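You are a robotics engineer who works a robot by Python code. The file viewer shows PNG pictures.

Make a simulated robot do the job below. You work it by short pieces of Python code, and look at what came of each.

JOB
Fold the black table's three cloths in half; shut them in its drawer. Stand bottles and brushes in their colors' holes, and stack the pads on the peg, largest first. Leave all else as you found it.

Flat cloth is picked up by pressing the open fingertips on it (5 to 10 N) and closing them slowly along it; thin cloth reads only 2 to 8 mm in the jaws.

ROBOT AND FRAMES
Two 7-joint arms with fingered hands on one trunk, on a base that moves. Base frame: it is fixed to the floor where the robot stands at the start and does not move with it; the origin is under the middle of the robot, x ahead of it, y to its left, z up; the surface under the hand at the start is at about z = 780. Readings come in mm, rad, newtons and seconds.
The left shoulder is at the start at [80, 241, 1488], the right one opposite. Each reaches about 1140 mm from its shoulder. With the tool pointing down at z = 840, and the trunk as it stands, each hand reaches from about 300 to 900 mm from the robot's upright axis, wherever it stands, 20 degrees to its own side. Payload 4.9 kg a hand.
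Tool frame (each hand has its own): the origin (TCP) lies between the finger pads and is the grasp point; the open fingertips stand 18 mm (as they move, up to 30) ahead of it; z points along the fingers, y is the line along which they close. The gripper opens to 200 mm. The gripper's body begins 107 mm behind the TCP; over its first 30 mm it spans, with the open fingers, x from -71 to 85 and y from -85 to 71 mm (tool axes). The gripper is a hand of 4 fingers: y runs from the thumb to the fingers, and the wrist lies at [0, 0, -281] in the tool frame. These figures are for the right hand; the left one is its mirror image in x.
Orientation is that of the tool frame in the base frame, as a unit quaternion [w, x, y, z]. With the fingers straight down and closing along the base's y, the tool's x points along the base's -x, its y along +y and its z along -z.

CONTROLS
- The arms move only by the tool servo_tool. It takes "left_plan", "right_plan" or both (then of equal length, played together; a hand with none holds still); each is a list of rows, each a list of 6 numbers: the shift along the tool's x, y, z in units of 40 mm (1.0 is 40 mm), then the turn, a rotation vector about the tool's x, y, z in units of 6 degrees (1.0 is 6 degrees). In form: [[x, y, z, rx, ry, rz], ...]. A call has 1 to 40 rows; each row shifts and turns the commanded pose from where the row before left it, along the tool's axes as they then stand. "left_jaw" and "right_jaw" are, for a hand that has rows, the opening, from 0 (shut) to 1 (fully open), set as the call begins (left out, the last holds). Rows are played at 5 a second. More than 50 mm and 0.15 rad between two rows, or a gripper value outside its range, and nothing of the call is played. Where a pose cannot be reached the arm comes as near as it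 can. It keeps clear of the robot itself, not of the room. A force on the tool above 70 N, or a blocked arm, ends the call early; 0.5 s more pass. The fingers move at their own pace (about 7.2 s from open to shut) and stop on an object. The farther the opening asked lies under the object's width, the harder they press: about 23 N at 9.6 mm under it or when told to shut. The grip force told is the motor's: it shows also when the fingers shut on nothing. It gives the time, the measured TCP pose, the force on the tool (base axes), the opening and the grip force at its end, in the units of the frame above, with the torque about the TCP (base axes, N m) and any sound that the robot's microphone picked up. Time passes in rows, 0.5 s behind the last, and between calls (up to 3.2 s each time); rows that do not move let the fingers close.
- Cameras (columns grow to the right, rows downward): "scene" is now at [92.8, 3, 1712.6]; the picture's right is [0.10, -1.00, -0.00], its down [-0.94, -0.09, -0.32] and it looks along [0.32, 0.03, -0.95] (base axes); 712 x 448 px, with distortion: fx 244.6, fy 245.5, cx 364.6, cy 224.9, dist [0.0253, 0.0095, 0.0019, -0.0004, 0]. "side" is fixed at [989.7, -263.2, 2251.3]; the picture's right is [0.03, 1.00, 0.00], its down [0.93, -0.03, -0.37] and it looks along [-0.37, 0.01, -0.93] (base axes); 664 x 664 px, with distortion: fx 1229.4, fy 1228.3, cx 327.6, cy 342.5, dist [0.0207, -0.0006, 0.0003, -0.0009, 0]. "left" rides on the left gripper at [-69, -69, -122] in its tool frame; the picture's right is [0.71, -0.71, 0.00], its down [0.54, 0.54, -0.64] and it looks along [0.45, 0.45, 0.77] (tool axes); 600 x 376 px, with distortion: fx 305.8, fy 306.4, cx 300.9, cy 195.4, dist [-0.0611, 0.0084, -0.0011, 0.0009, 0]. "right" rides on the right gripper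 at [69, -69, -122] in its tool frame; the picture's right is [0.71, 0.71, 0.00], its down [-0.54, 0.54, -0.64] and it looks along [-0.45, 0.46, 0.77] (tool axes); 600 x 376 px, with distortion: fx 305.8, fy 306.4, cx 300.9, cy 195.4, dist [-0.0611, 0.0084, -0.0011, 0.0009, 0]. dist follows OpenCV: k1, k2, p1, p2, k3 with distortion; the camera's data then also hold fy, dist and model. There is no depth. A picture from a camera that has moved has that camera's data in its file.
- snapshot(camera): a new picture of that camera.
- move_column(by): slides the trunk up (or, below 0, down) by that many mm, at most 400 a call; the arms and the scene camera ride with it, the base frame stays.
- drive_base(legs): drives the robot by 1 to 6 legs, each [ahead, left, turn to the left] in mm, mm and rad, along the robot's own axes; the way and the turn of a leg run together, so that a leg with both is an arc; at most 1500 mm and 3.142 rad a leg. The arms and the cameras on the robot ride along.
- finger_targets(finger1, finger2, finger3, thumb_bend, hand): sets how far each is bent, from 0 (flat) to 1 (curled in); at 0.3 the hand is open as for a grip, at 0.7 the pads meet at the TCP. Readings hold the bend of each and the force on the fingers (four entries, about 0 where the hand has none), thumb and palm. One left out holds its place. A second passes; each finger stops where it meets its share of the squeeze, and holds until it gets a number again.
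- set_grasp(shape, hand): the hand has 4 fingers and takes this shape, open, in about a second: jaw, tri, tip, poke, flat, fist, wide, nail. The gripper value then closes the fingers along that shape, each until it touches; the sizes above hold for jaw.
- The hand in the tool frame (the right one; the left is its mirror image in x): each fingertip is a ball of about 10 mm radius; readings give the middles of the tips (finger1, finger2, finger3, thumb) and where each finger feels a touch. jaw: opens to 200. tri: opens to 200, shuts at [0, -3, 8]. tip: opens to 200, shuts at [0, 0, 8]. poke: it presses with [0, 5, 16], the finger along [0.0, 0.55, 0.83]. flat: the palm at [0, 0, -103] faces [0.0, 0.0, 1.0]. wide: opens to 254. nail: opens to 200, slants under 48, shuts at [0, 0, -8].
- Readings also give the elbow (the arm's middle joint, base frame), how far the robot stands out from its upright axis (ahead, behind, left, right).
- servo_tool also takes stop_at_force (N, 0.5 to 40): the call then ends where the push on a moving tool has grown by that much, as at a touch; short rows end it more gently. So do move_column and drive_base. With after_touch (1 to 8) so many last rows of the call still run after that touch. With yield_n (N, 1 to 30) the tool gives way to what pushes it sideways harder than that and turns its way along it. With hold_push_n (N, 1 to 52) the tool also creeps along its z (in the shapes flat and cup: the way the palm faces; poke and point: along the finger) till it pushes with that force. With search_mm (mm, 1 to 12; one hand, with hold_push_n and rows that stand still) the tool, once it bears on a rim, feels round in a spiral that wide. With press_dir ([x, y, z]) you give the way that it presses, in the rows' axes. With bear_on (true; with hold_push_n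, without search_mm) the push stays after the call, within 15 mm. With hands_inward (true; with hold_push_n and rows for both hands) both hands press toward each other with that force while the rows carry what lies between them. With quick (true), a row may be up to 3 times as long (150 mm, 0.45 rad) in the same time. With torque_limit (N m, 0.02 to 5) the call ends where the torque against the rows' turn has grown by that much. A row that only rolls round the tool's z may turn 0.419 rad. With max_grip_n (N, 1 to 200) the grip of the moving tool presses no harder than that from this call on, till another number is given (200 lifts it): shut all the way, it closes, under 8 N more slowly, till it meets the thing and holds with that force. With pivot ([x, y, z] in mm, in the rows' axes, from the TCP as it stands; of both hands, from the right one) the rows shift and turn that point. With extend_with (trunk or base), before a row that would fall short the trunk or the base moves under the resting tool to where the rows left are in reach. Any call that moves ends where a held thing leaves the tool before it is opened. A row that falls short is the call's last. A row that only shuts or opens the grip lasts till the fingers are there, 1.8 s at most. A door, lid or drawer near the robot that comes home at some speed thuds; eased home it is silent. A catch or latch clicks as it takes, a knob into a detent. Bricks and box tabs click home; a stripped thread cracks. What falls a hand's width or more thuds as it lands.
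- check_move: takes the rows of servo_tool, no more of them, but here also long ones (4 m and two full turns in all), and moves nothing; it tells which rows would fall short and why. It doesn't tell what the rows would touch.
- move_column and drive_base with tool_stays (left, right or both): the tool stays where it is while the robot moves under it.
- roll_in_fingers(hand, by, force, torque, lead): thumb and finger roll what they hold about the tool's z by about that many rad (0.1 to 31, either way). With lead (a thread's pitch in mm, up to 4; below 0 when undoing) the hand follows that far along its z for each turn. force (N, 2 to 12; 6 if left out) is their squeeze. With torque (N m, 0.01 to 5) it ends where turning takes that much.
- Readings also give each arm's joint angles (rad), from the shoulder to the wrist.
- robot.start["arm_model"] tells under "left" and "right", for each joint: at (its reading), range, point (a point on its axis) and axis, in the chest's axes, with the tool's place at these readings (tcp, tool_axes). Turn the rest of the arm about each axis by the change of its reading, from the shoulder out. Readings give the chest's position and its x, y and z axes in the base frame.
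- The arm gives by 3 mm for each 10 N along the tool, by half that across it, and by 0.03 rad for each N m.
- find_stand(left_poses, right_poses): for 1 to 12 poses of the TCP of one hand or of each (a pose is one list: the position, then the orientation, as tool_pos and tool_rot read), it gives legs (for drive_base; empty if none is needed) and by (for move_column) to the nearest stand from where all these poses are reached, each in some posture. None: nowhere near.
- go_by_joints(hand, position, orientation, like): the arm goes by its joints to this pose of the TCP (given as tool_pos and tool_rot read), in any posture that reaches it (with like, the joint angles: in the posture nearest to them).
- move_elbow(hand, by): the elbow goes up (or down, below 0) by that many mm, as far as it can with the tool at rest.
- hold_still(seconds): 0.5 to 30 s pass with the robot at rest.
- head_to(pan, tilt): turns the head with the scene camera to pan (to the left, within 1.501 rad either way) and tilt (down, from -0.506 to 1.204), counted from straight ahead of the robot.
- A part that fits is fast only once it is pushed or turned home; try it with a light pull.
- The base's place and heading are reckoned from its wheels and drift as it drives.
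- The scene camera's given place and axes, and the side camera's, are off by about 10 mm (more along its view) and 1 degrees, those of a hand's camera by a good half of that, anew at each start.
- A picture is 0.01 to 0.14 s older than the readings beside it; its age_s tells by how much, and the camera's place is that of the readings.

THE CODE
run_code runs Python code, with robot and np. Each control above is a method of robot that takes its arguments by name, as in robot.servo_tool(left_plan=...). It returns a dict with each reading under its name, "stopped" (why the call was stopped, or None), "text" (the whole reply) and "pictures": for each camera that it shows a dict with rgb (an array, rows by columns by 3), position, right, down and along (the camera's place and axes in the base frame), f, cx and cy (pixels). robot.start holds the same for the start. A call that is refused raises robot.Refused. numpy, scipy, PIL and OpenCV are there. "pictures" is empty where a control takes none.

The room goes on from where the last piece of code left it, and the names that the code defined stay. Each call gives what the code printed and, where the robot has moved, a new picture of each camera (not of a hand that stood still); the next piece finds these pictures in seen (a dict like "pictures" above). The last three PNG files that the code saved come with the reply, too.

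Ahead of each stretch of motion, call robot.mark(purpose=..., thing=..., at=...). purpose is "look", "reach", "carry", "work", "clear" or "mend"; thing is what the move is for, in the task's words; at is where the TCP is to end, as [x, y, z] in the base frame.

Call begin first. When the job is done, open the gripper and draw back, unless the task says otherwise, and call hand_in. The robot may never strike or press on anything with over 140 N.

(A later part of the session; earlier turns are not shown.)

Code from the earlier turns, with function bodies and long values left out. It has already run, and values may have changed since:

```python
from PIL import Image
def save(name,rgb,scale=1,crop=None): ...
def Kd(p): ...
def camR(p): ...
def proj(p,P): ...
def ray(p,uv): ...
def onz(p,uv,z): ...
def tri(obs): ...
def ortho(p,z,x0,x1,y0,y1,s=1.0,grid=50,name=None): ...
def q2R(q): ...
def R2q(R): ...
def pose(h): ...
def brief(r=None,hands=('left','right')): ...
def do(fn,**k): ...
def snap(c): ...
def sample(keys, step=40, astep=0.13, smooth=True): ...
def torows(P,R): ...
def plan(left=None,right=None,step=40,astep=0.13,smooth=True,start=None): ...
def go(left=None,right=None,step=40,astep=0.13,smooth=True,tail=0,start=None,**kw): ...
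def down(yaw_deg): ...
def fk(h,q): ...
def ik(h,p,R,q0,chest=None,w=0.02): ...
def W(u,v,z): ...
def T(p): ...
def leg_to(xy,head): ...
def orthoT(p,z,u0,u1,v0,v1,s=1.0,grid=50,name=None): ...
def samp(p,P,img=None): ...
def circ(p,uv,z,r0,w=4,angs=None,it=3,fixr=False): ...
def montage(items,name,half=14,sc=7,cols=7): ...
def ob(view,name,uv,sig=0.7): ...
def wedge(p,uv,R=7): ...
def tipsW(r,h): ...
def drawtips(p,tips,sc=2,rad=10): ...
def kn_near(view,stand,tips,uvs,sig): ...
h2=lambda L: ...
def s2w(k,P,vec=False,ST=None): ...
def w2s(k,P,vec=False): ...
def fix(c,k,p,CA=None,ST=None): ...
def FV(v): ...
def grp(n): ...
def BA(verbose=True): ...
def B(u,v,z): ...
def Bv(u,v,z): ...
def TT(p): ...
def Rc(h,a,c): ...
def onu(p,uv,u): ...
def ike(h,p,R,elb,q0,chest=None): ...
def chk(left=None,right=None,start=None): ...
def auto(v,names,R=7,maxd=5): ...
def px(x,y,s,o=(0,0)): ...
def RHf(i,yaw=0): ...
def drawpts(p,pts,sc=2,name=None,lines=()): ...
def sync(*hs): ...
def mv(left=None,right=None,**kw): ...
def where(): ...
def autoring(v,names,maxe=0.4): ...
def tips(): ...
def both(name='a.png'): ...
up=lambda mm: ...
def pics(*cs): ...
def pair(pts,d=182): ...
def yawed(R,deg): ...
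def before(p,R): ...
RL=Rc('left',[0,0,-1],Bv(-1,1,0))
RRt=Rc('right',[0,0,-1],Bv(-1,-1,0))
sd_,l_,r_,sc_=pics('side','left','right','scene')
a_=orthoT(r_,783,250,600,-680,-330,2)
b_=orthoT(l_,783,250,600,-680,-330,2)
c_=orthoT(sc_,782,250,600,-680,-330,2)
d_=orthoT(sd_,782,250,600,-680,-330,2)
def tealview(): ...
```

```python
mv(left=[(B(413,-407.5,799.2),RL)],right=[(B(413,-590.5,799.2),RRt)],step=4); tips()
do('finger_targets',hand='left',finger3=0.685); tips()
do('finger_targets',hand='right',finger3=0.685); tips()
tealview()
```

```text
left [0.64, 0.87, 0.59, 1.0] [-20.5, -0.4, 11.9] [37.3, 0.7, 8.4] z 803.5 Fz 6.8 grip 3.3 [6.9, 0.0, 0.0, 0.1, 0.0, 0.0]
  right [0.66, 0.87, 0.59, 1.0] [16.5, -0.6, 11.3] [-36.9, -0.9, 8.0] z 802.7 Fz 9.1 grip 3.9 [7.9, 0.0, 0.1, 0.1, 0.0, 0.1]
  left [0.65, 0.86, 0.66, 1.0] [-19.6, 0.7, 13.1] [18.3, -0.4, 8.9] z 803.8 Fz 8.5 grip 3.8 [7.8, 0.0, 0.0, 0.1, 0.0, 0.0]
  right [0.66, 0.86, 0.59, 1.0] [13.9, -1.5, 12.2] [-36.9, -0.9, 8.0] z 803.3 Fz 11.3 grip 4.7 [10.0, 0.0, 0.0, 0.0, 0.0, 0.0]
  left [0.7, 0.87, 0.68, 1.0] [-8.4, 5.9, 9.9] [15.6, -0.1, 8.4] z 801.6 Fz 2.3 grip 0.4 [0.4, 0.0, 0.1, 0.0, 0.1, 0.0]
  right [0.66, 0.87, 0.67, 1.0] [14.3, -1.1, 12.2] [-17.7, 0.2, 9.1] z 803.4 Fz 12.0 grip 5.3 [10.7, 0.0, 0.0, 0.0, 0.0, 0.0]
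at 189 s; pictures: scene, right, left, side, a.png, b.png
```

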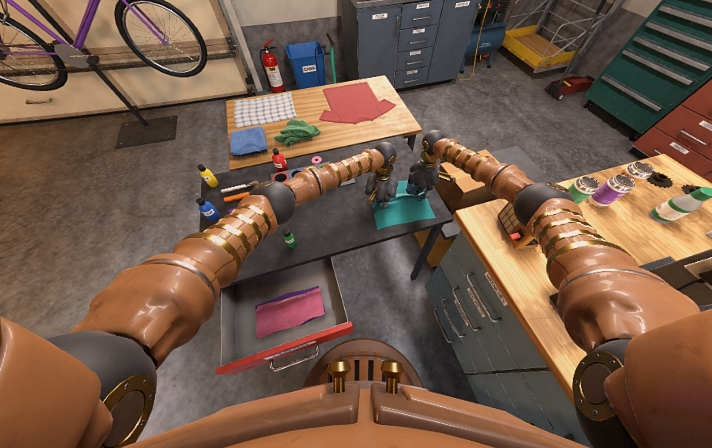

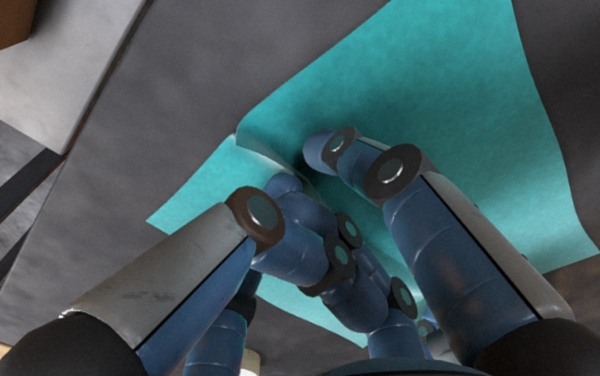

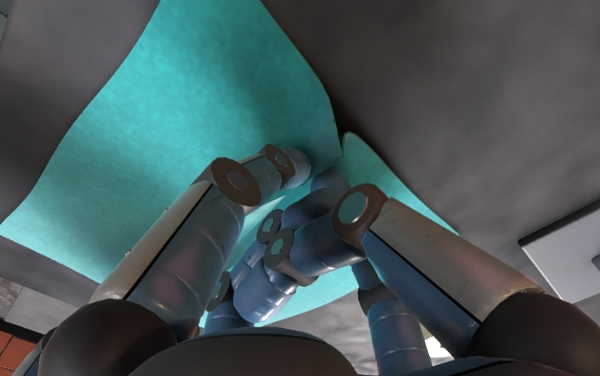

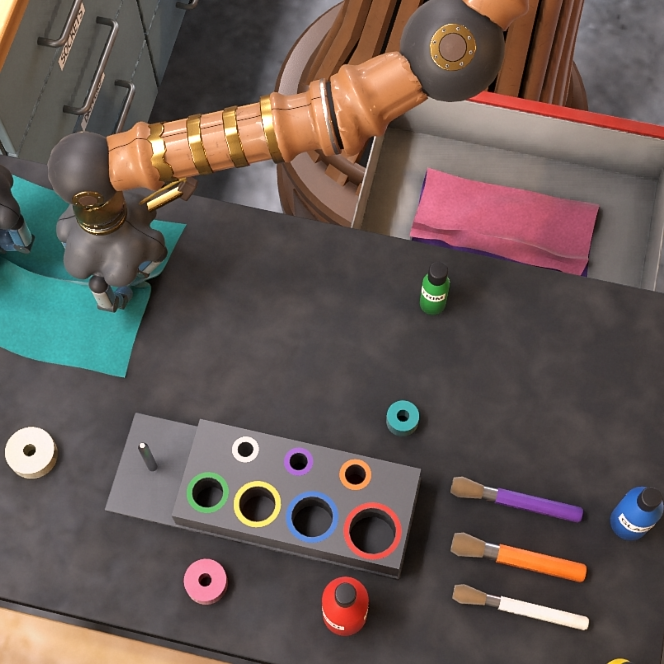

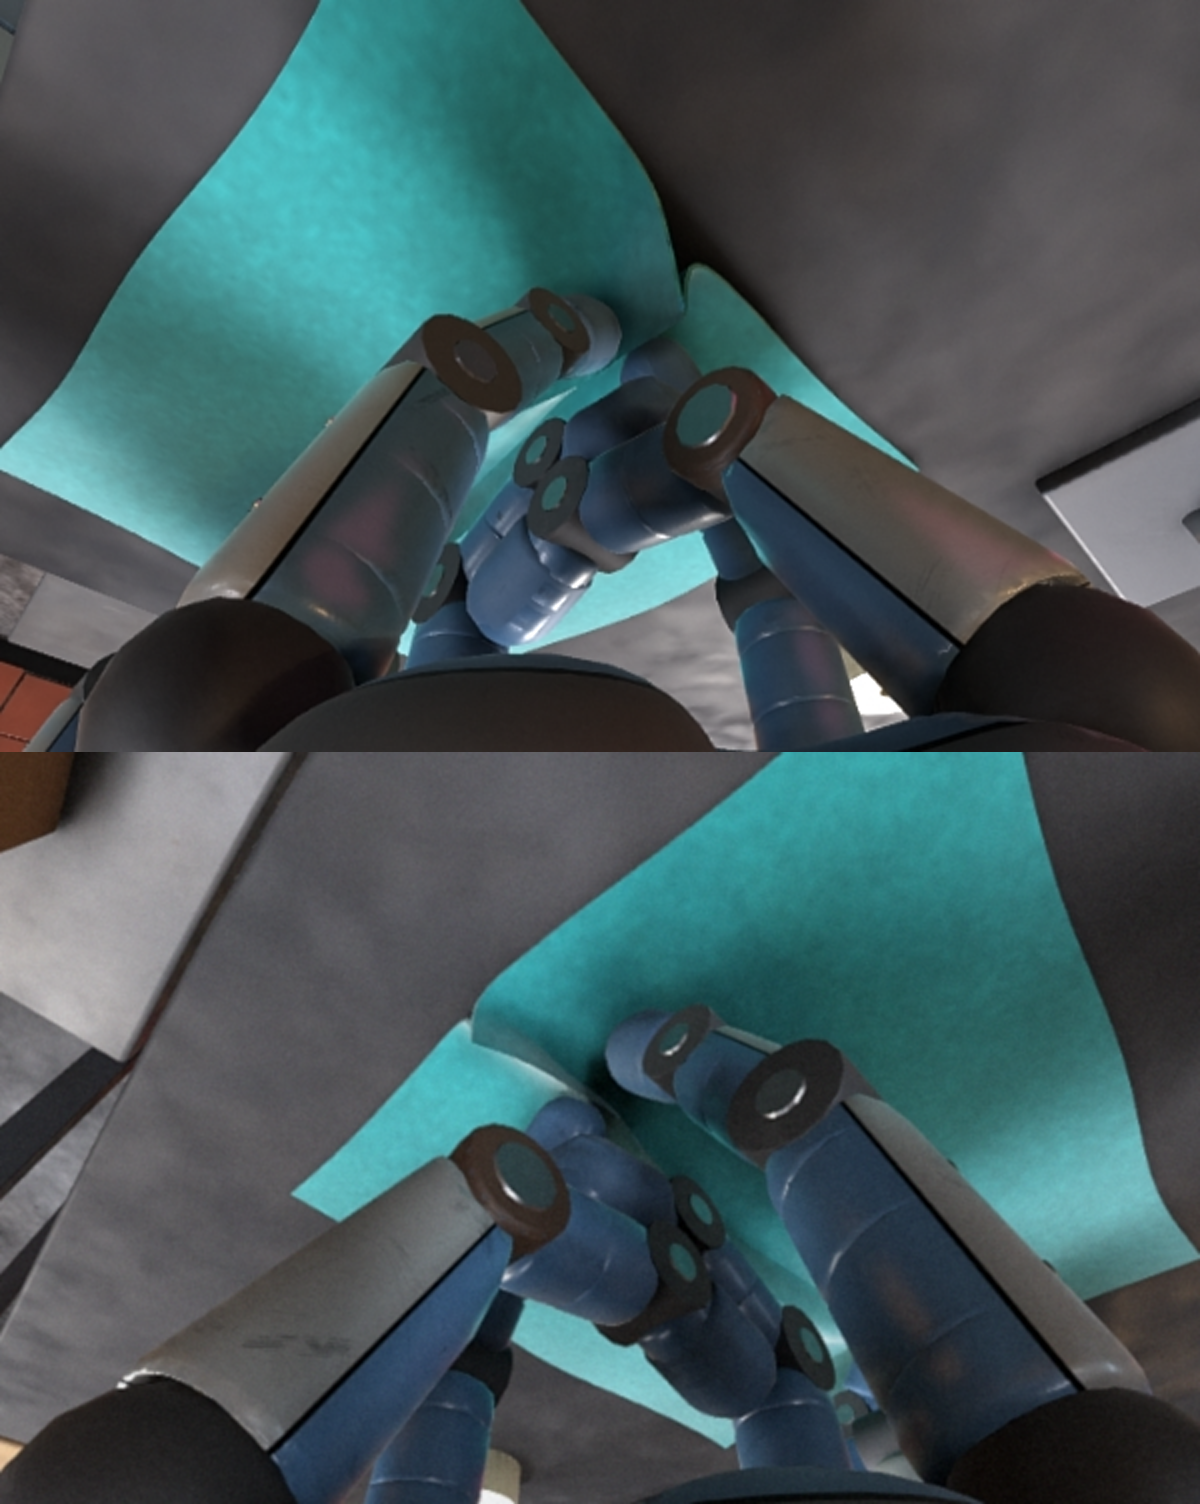

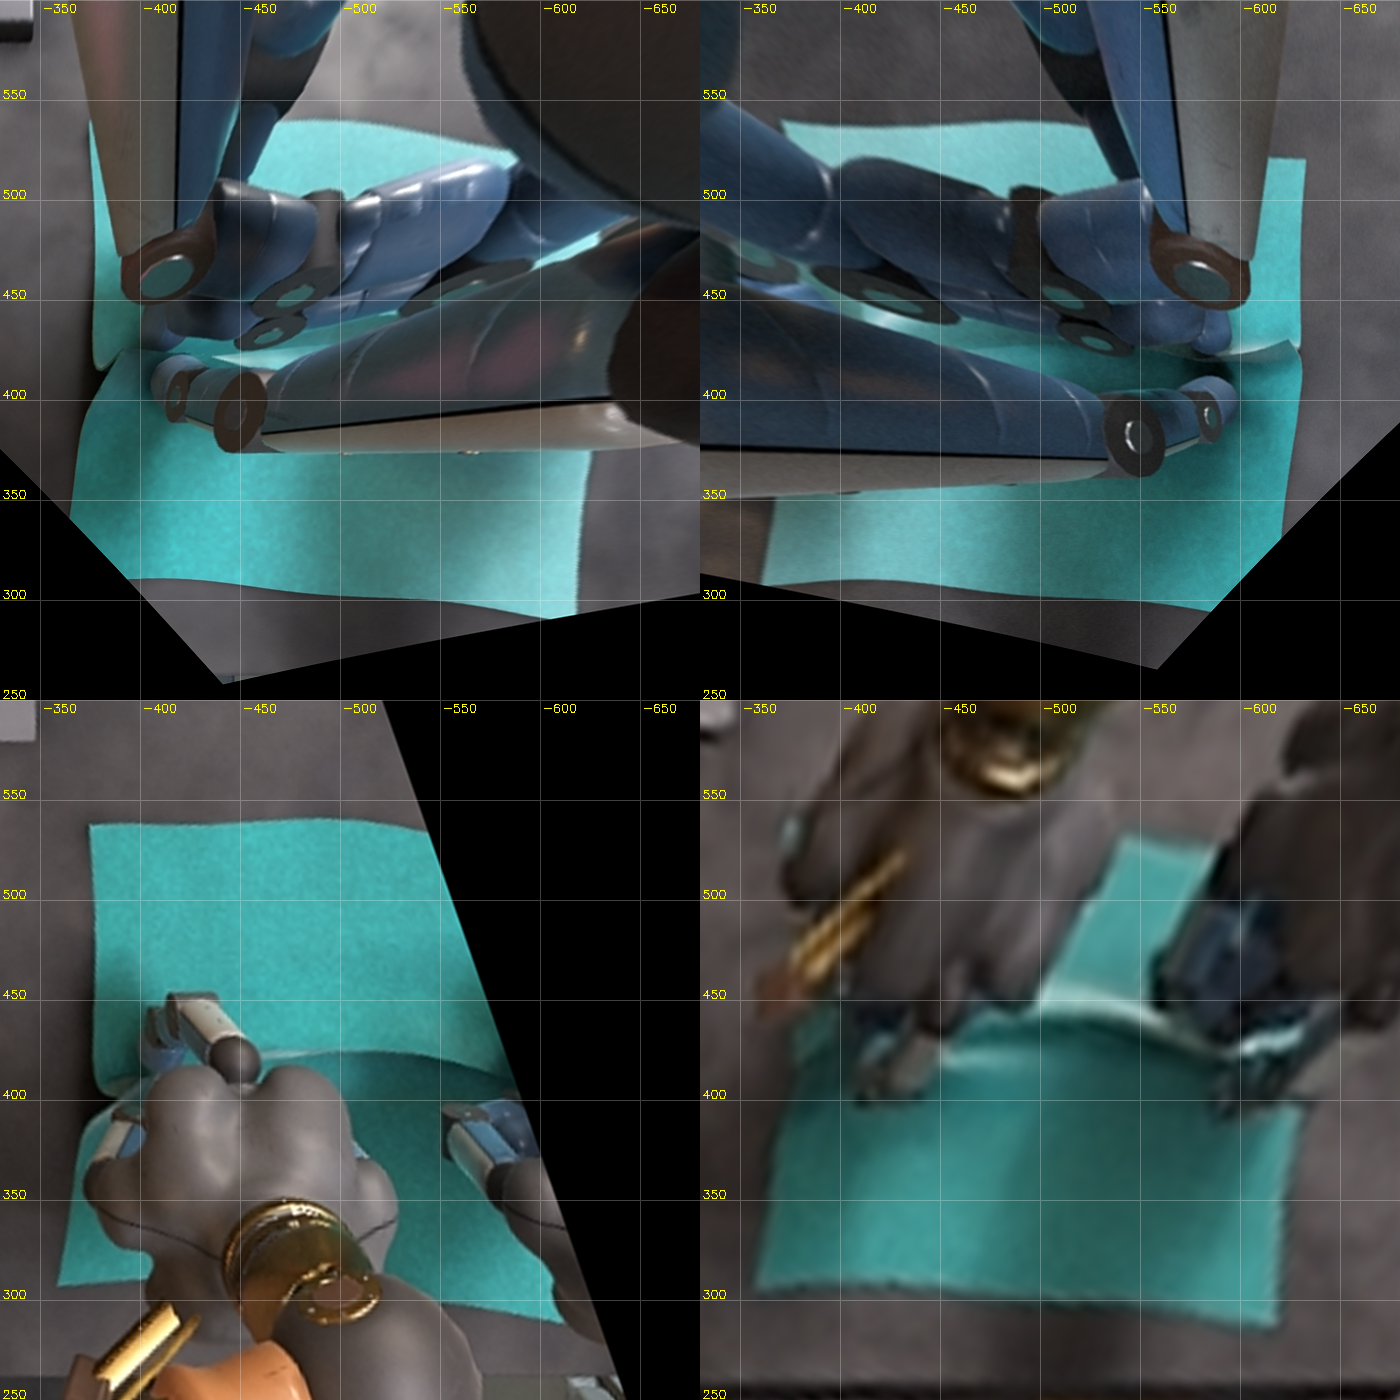

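```python
do('finger_targets',hand='right',finger1=0.675,finger3=0.73); tips()
mv(left=[(B(413,-407.5,803),RL)],step=2)
do('finger_targets',hand='left',finger1=0.695,finger3=0.62); tips()
mv(left=[(B(413,-407.5,800),RL)],step=2); tips()
do('finger_targets',hand='left',finger3=0.69); tips()
tealview()
```

```text
left [0.7, 0.87, 0.68, 1.0] [-6.6, 6.3, 9.6] [15.6, -0.1, 8.4] z 801.1 Fz 2.7 grip 0.6 [0.7, 0.0, 0.1, 0.0, 0.1, 0.1]
  right [0.66, 0.86, 0.73, 1.0] [19.7, 1.8, 7.8] [-3.1, -0.2, 3.9] z 799.7 Fz 2.7 grip 0.0 [0.0, 0.0, 0.0, 0.1, 0.0, 0.0]
  left [0.69, 0.87, 0.62, 1.0] [-11.9, 0.3, 8.5] [29.1, -0.1, 8.1] z 803.5 Fz -0.3 grip 0.1 [0.0, 0.0, 0.0, 0.0, 0.0, 0.1]
  right [0.67, 0.86, 0.73, 1.0] [16.6, -0.1, 8.3] [-3.1, -0.2, 3.9] z 799.6 Fz 1.9 grip 0.0 [0.0, 0.1, 0.0, 0.0, 0.2, 0.0]
  left [0.69, 0.87, 0.62, 1.0] [-11.9, 0.3, 8.5] [29.1, -0.1, 8.1] z 801.2 Fz 0.5 grip 0.1 [0.1, 0.0, 0.0, 0.1, 0.0, 0.1]
  right [0.67, 0.87, 0.73, 1.0] [16.6, -0.1, 8.3] [-3.1, -0.2, 3.9] z 799.6 Fz 1.9 grip 0.2 [0.0, 0.0, 0.1, 0.0, 0.0, 0.0]
  left [0.69, 0.86, 0.69, 1.0] [-11.9, 0.3, 8.5] [12.2, -0.6, 9.4] z 801.2 Fz 0.5 grip 0.2 [0.1, 0.0, 0.0, 0.0, 0.0, 0.0]
  right [0.67, 0.86, 0.73, 1.0] [16.6, -0.1, 8.3] [-3.1, -0.2, 3.9] z 799.6 Fz 1.9 grip 0.0 [0.0, 0.0, 0.0, 0.0, 0.0, 0.0]
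at 196 s; pictures: scene, right, side, a.png, b.png
```

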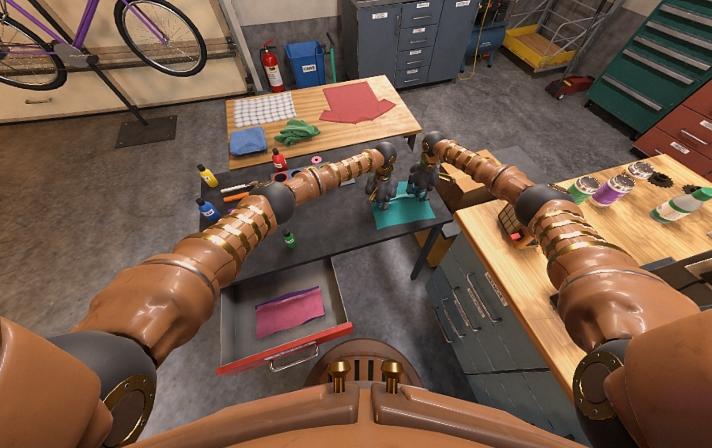

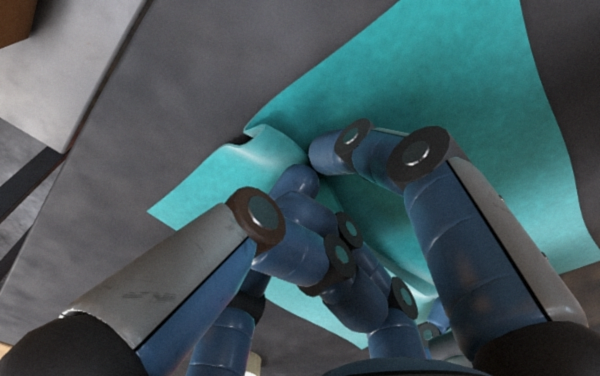

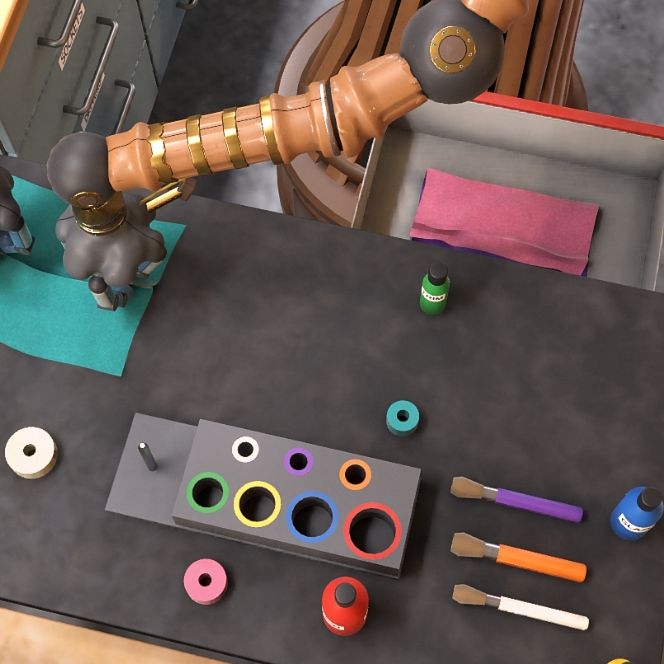

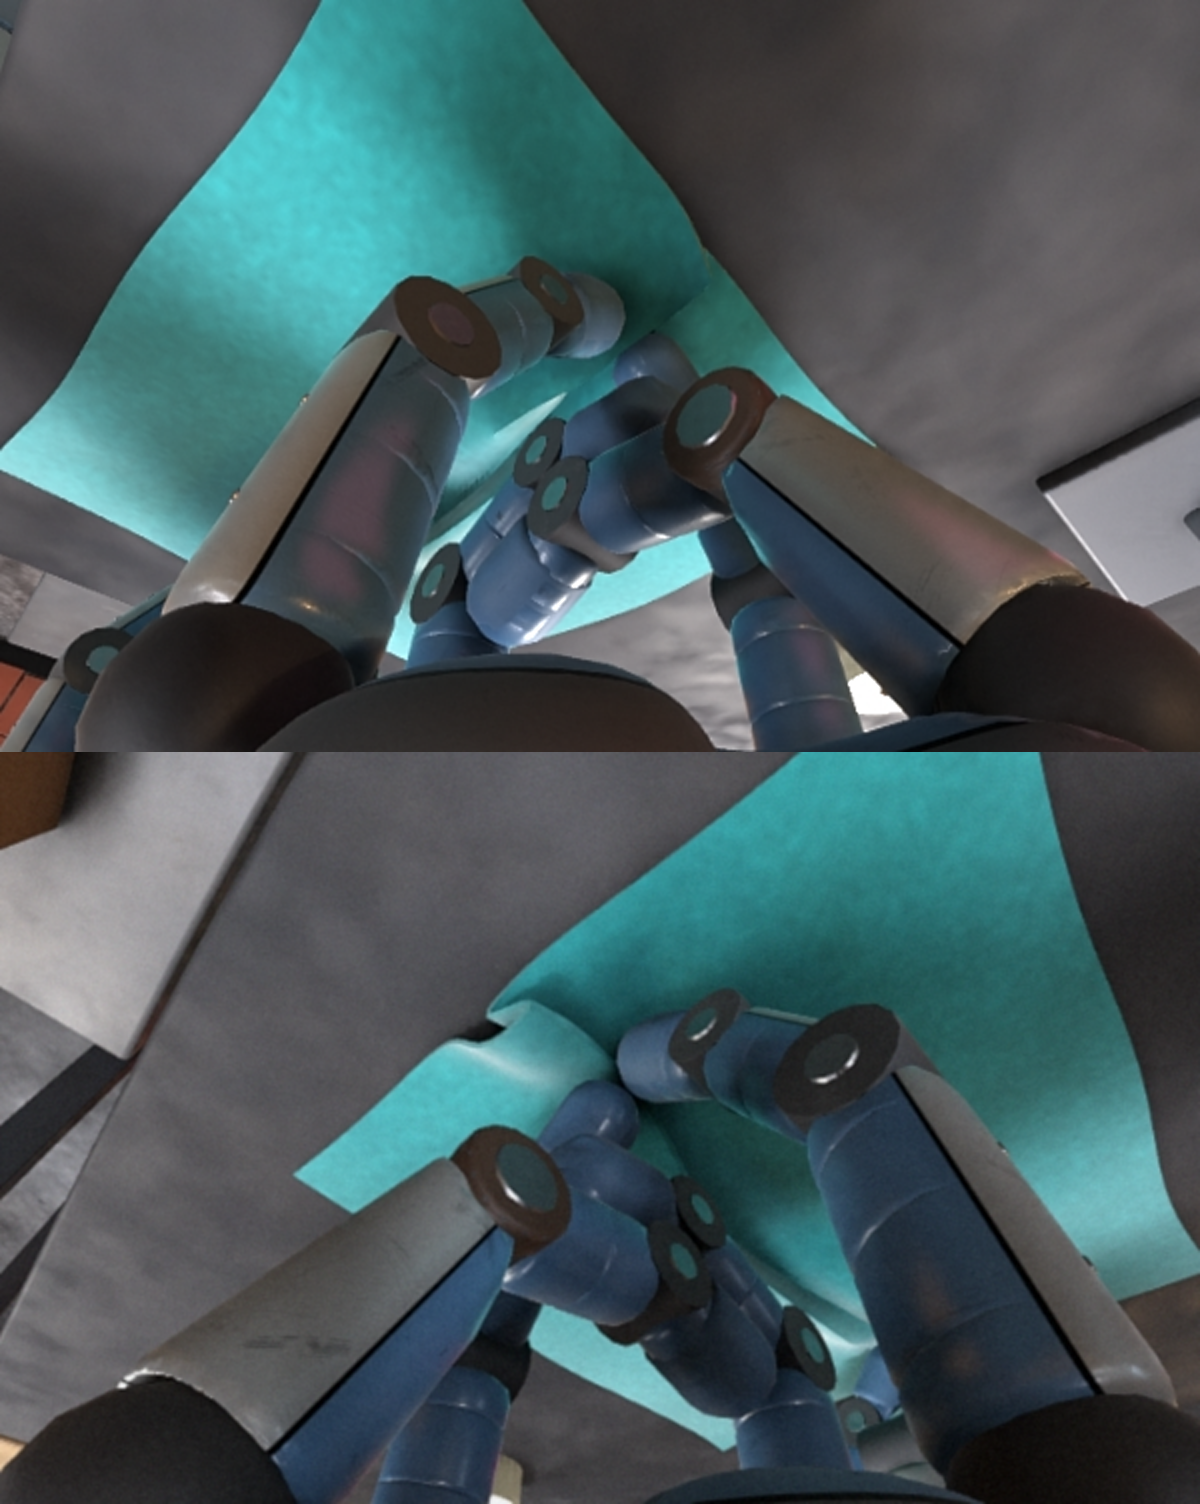

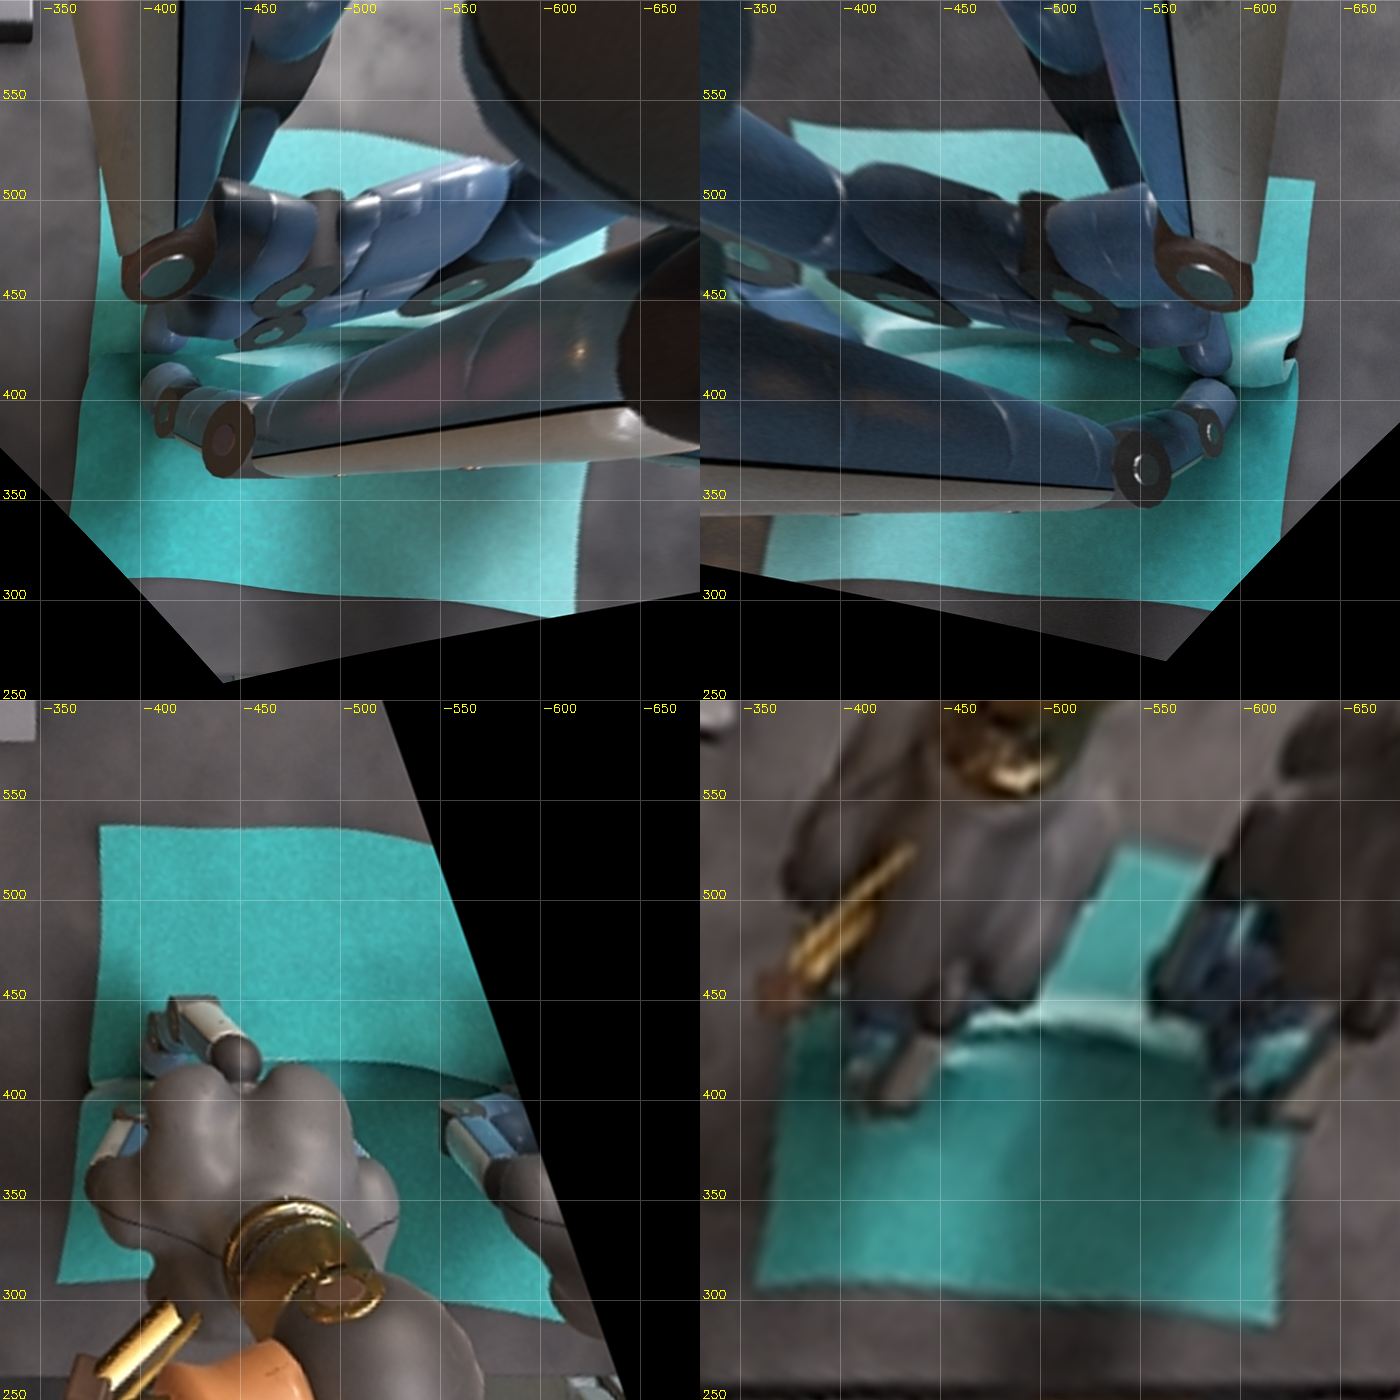

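```python
robot.mark(purpose="mend",thing="teal cloth",at=B(413,-407,799).tolist())
do('finger_targets',hand='left',finger3=0.615); tips()
mv(left=[(B(413,-407.5,798.4),RL)],step=2); tips()
do('finger_targets',hand='left',finger3=0.69); tips()
tealview()
```

```text
left [0.69, 0.87, 0.61, 1.0] [-11.9, 0.3, 8.5] [31.8, 0.0, 6.4] z 801.2 Fz 0.5 grip 0.0 [0.1, 0.0, 0.1, 0.0, 0.0, 0.1]
  right [0.67, 0.87, 0.73, 1.0] [16.6, -0.1, 8.3] [-3.1, -0.2, 3.9] z 799.6 Fz 2.0 grip 0.0 [0.1, 0.0, 0.0, 0.0, 0.0, 0.0]
  left [0.69, 0.87, 0.61, 1.0] [-11.9, 0.3, 8.5] [33.3, -0.1, 8.0] z 800.2 Fz 3.5 grip 0.1 [0.0, 0.0, 0.0, 0.1, 0.0, 0.0]
  right [0.67, 0.86, 0.73, 1.0] [16.6, -0.1, 8.3] [-3.1, -0.2, 3.9] z 799.6 Fz 2.0 grip 0.1 [0.1, 0.1, 0.1, 0.1, 0.0, 0.1]
  left [0.69, 0.87, 0.61, 1.0] [-11.9, 0.3, 8.5] [27.5, 0.0, 12.6] z 804.1 Fz 10.6 grip 0.0 [0.1, 0.1, 0.1, 0.0, 0.0, 0.0]
  right [0.67, 0.87, 0.73, 1.0] [16.6, -0.1, 8.3] [-3.1, -0.2, 3.9] z 799.7 Fz 1.8 grip 0.1 [0.0, 0.0, 0.0, 0.0, 0.0, 0.0]
at 199 s; pictures: scene, left, side, a.png, b.png
```

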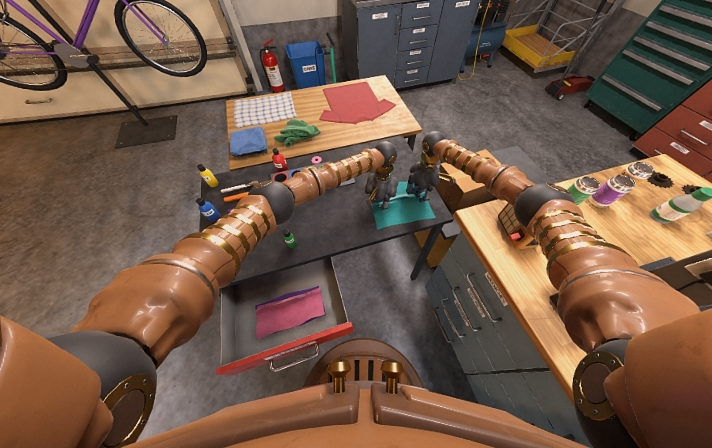

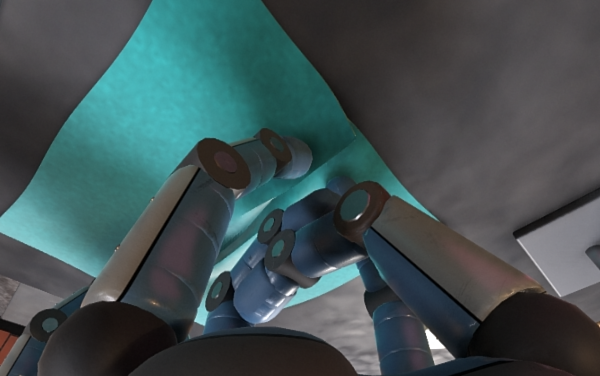

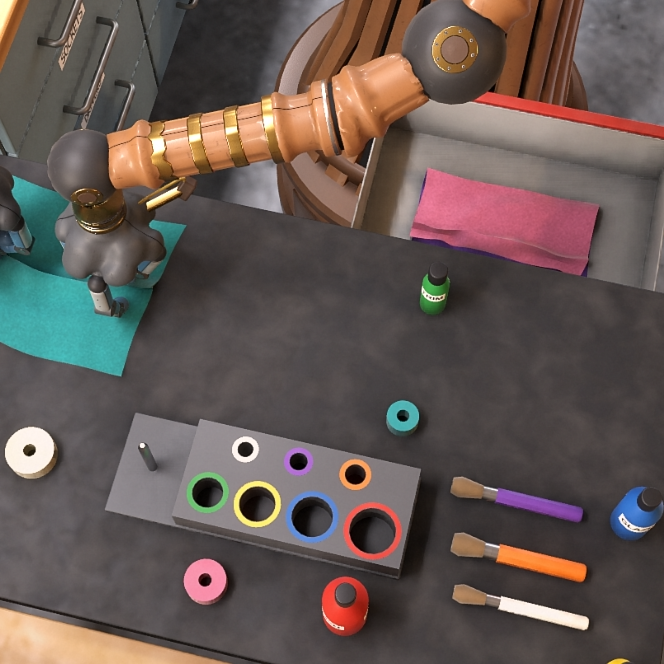

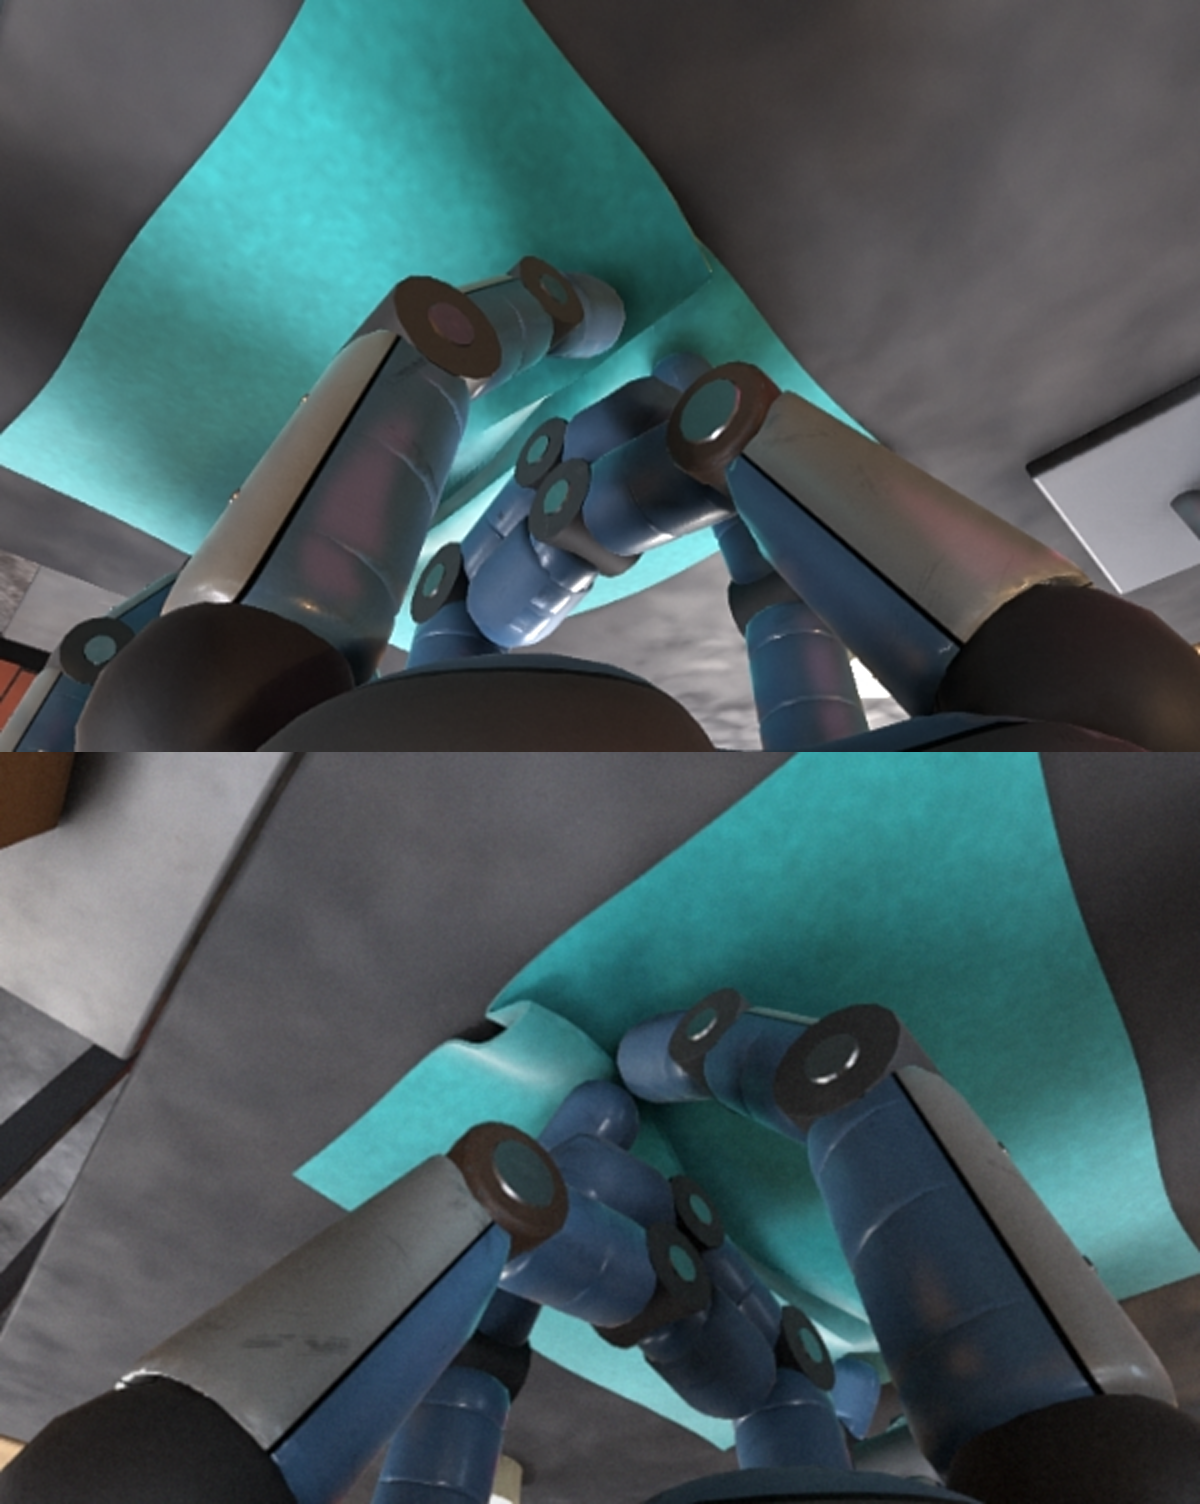

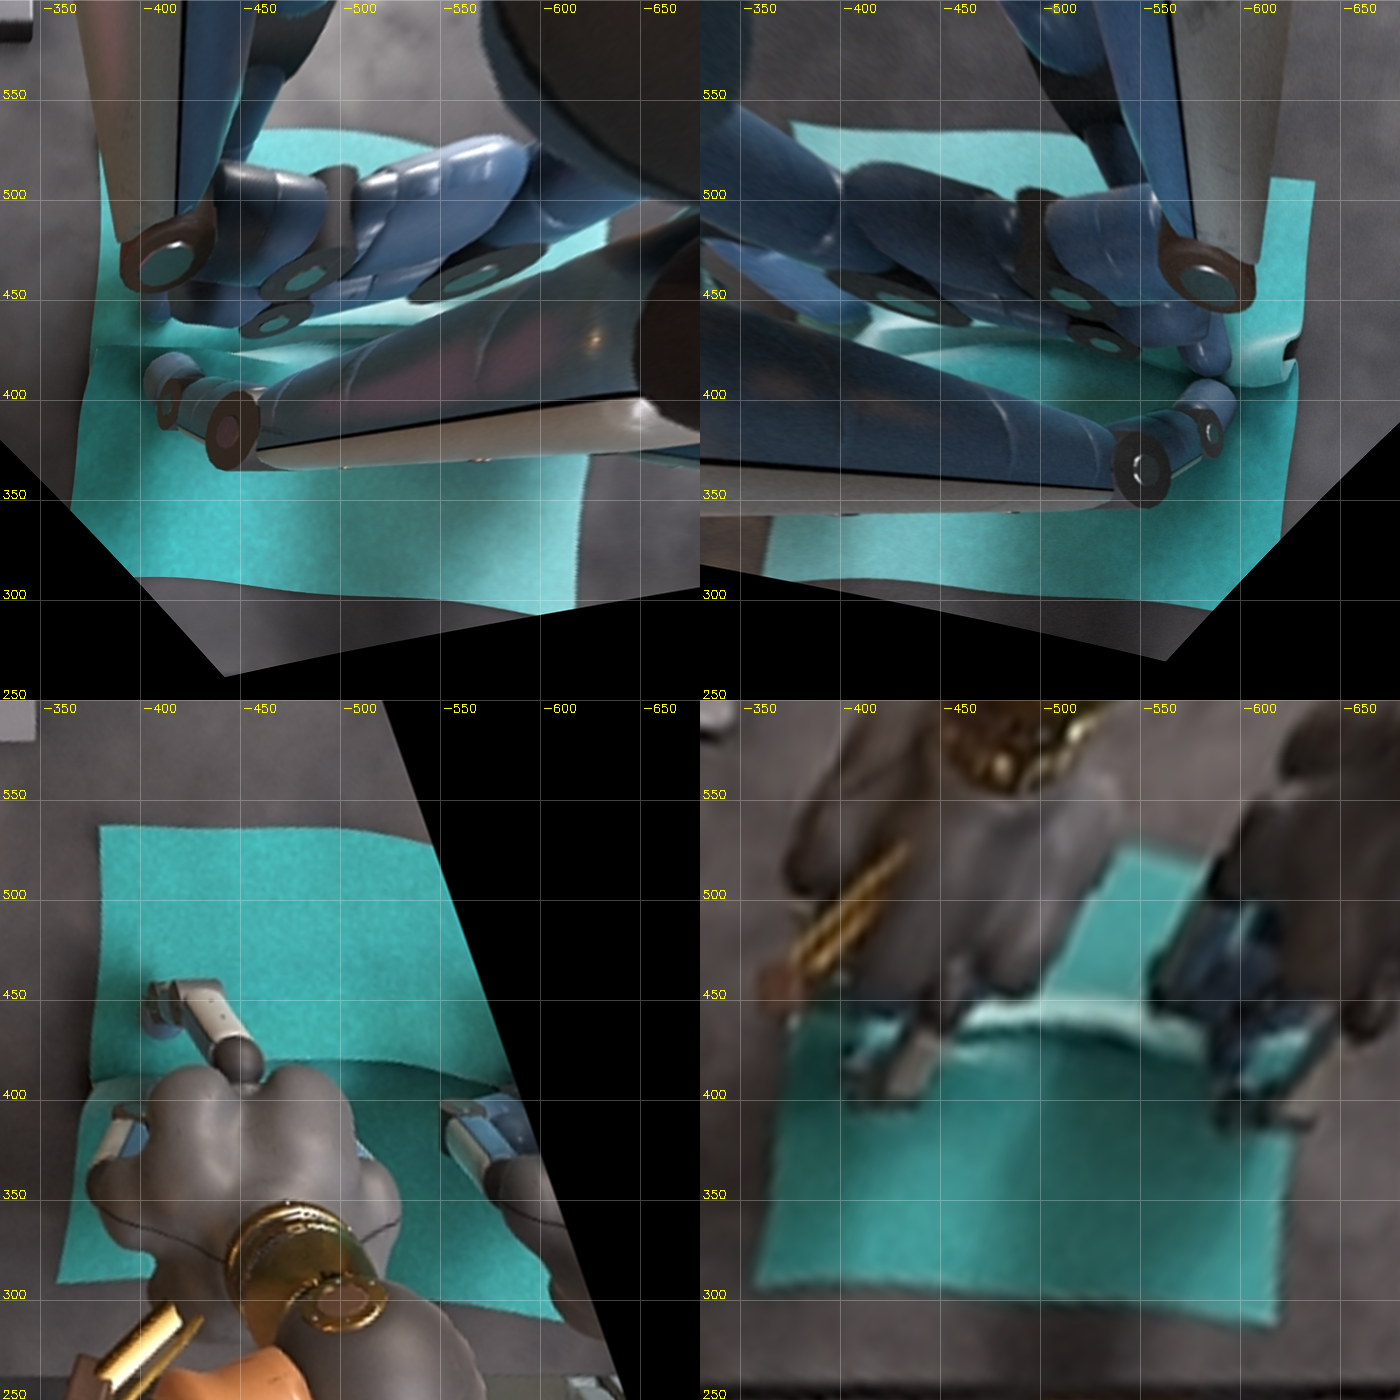

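```python
robot.mark(purpose="work",thing="teal cloth",at=B(413,-407,800).tolist())
do('finger_targets',hand='left',finger3=0.725); tips()
mv(left=[(B(411,-407.5,799.4),RL)],step=1,tail=2); tips()
tealview()
```

```text
left [0.69, 0.86, 0.7, 1.0] [-11.9, 0.3, 8.5] [12.3, -0.4, 7.2] z 799.6 Fz 4.1 grip 0.1 [0.4, 0.0, 0.0, 0.0, 0.0, 0.1]
  right [0.67, 0.86, 0.73, 1.0] [16.6, -0.1, 8.3] [-3.1, -0.2, 3.9] z 799.6 Fz 2.0 grip 0.0 [0.1, 0.1, 0.0, 0.1, 0.1, 0.0]
  left [0.69, 0.87, 0.71, 1.0] [-13.1, -0.4, 7.9] [7.4, -1.3, 6.8] z 800.6 Fz 2.4 grip 0.0 [0.1, 0.1, 0.0, 0.0, 0.0, 0.0]
  right [0.67, 0.86, 0.73, 1.0] [16.6, -0.1, 8.3] [-3.1, -0.2, 3.9] z 799.6 Fz 1.9 grip 0.0 [0.0, 0.0, 0.1, 0.0, 0.1, 0.0]
at 202 s; pictures: scene, left, side, a.png, b.png
```

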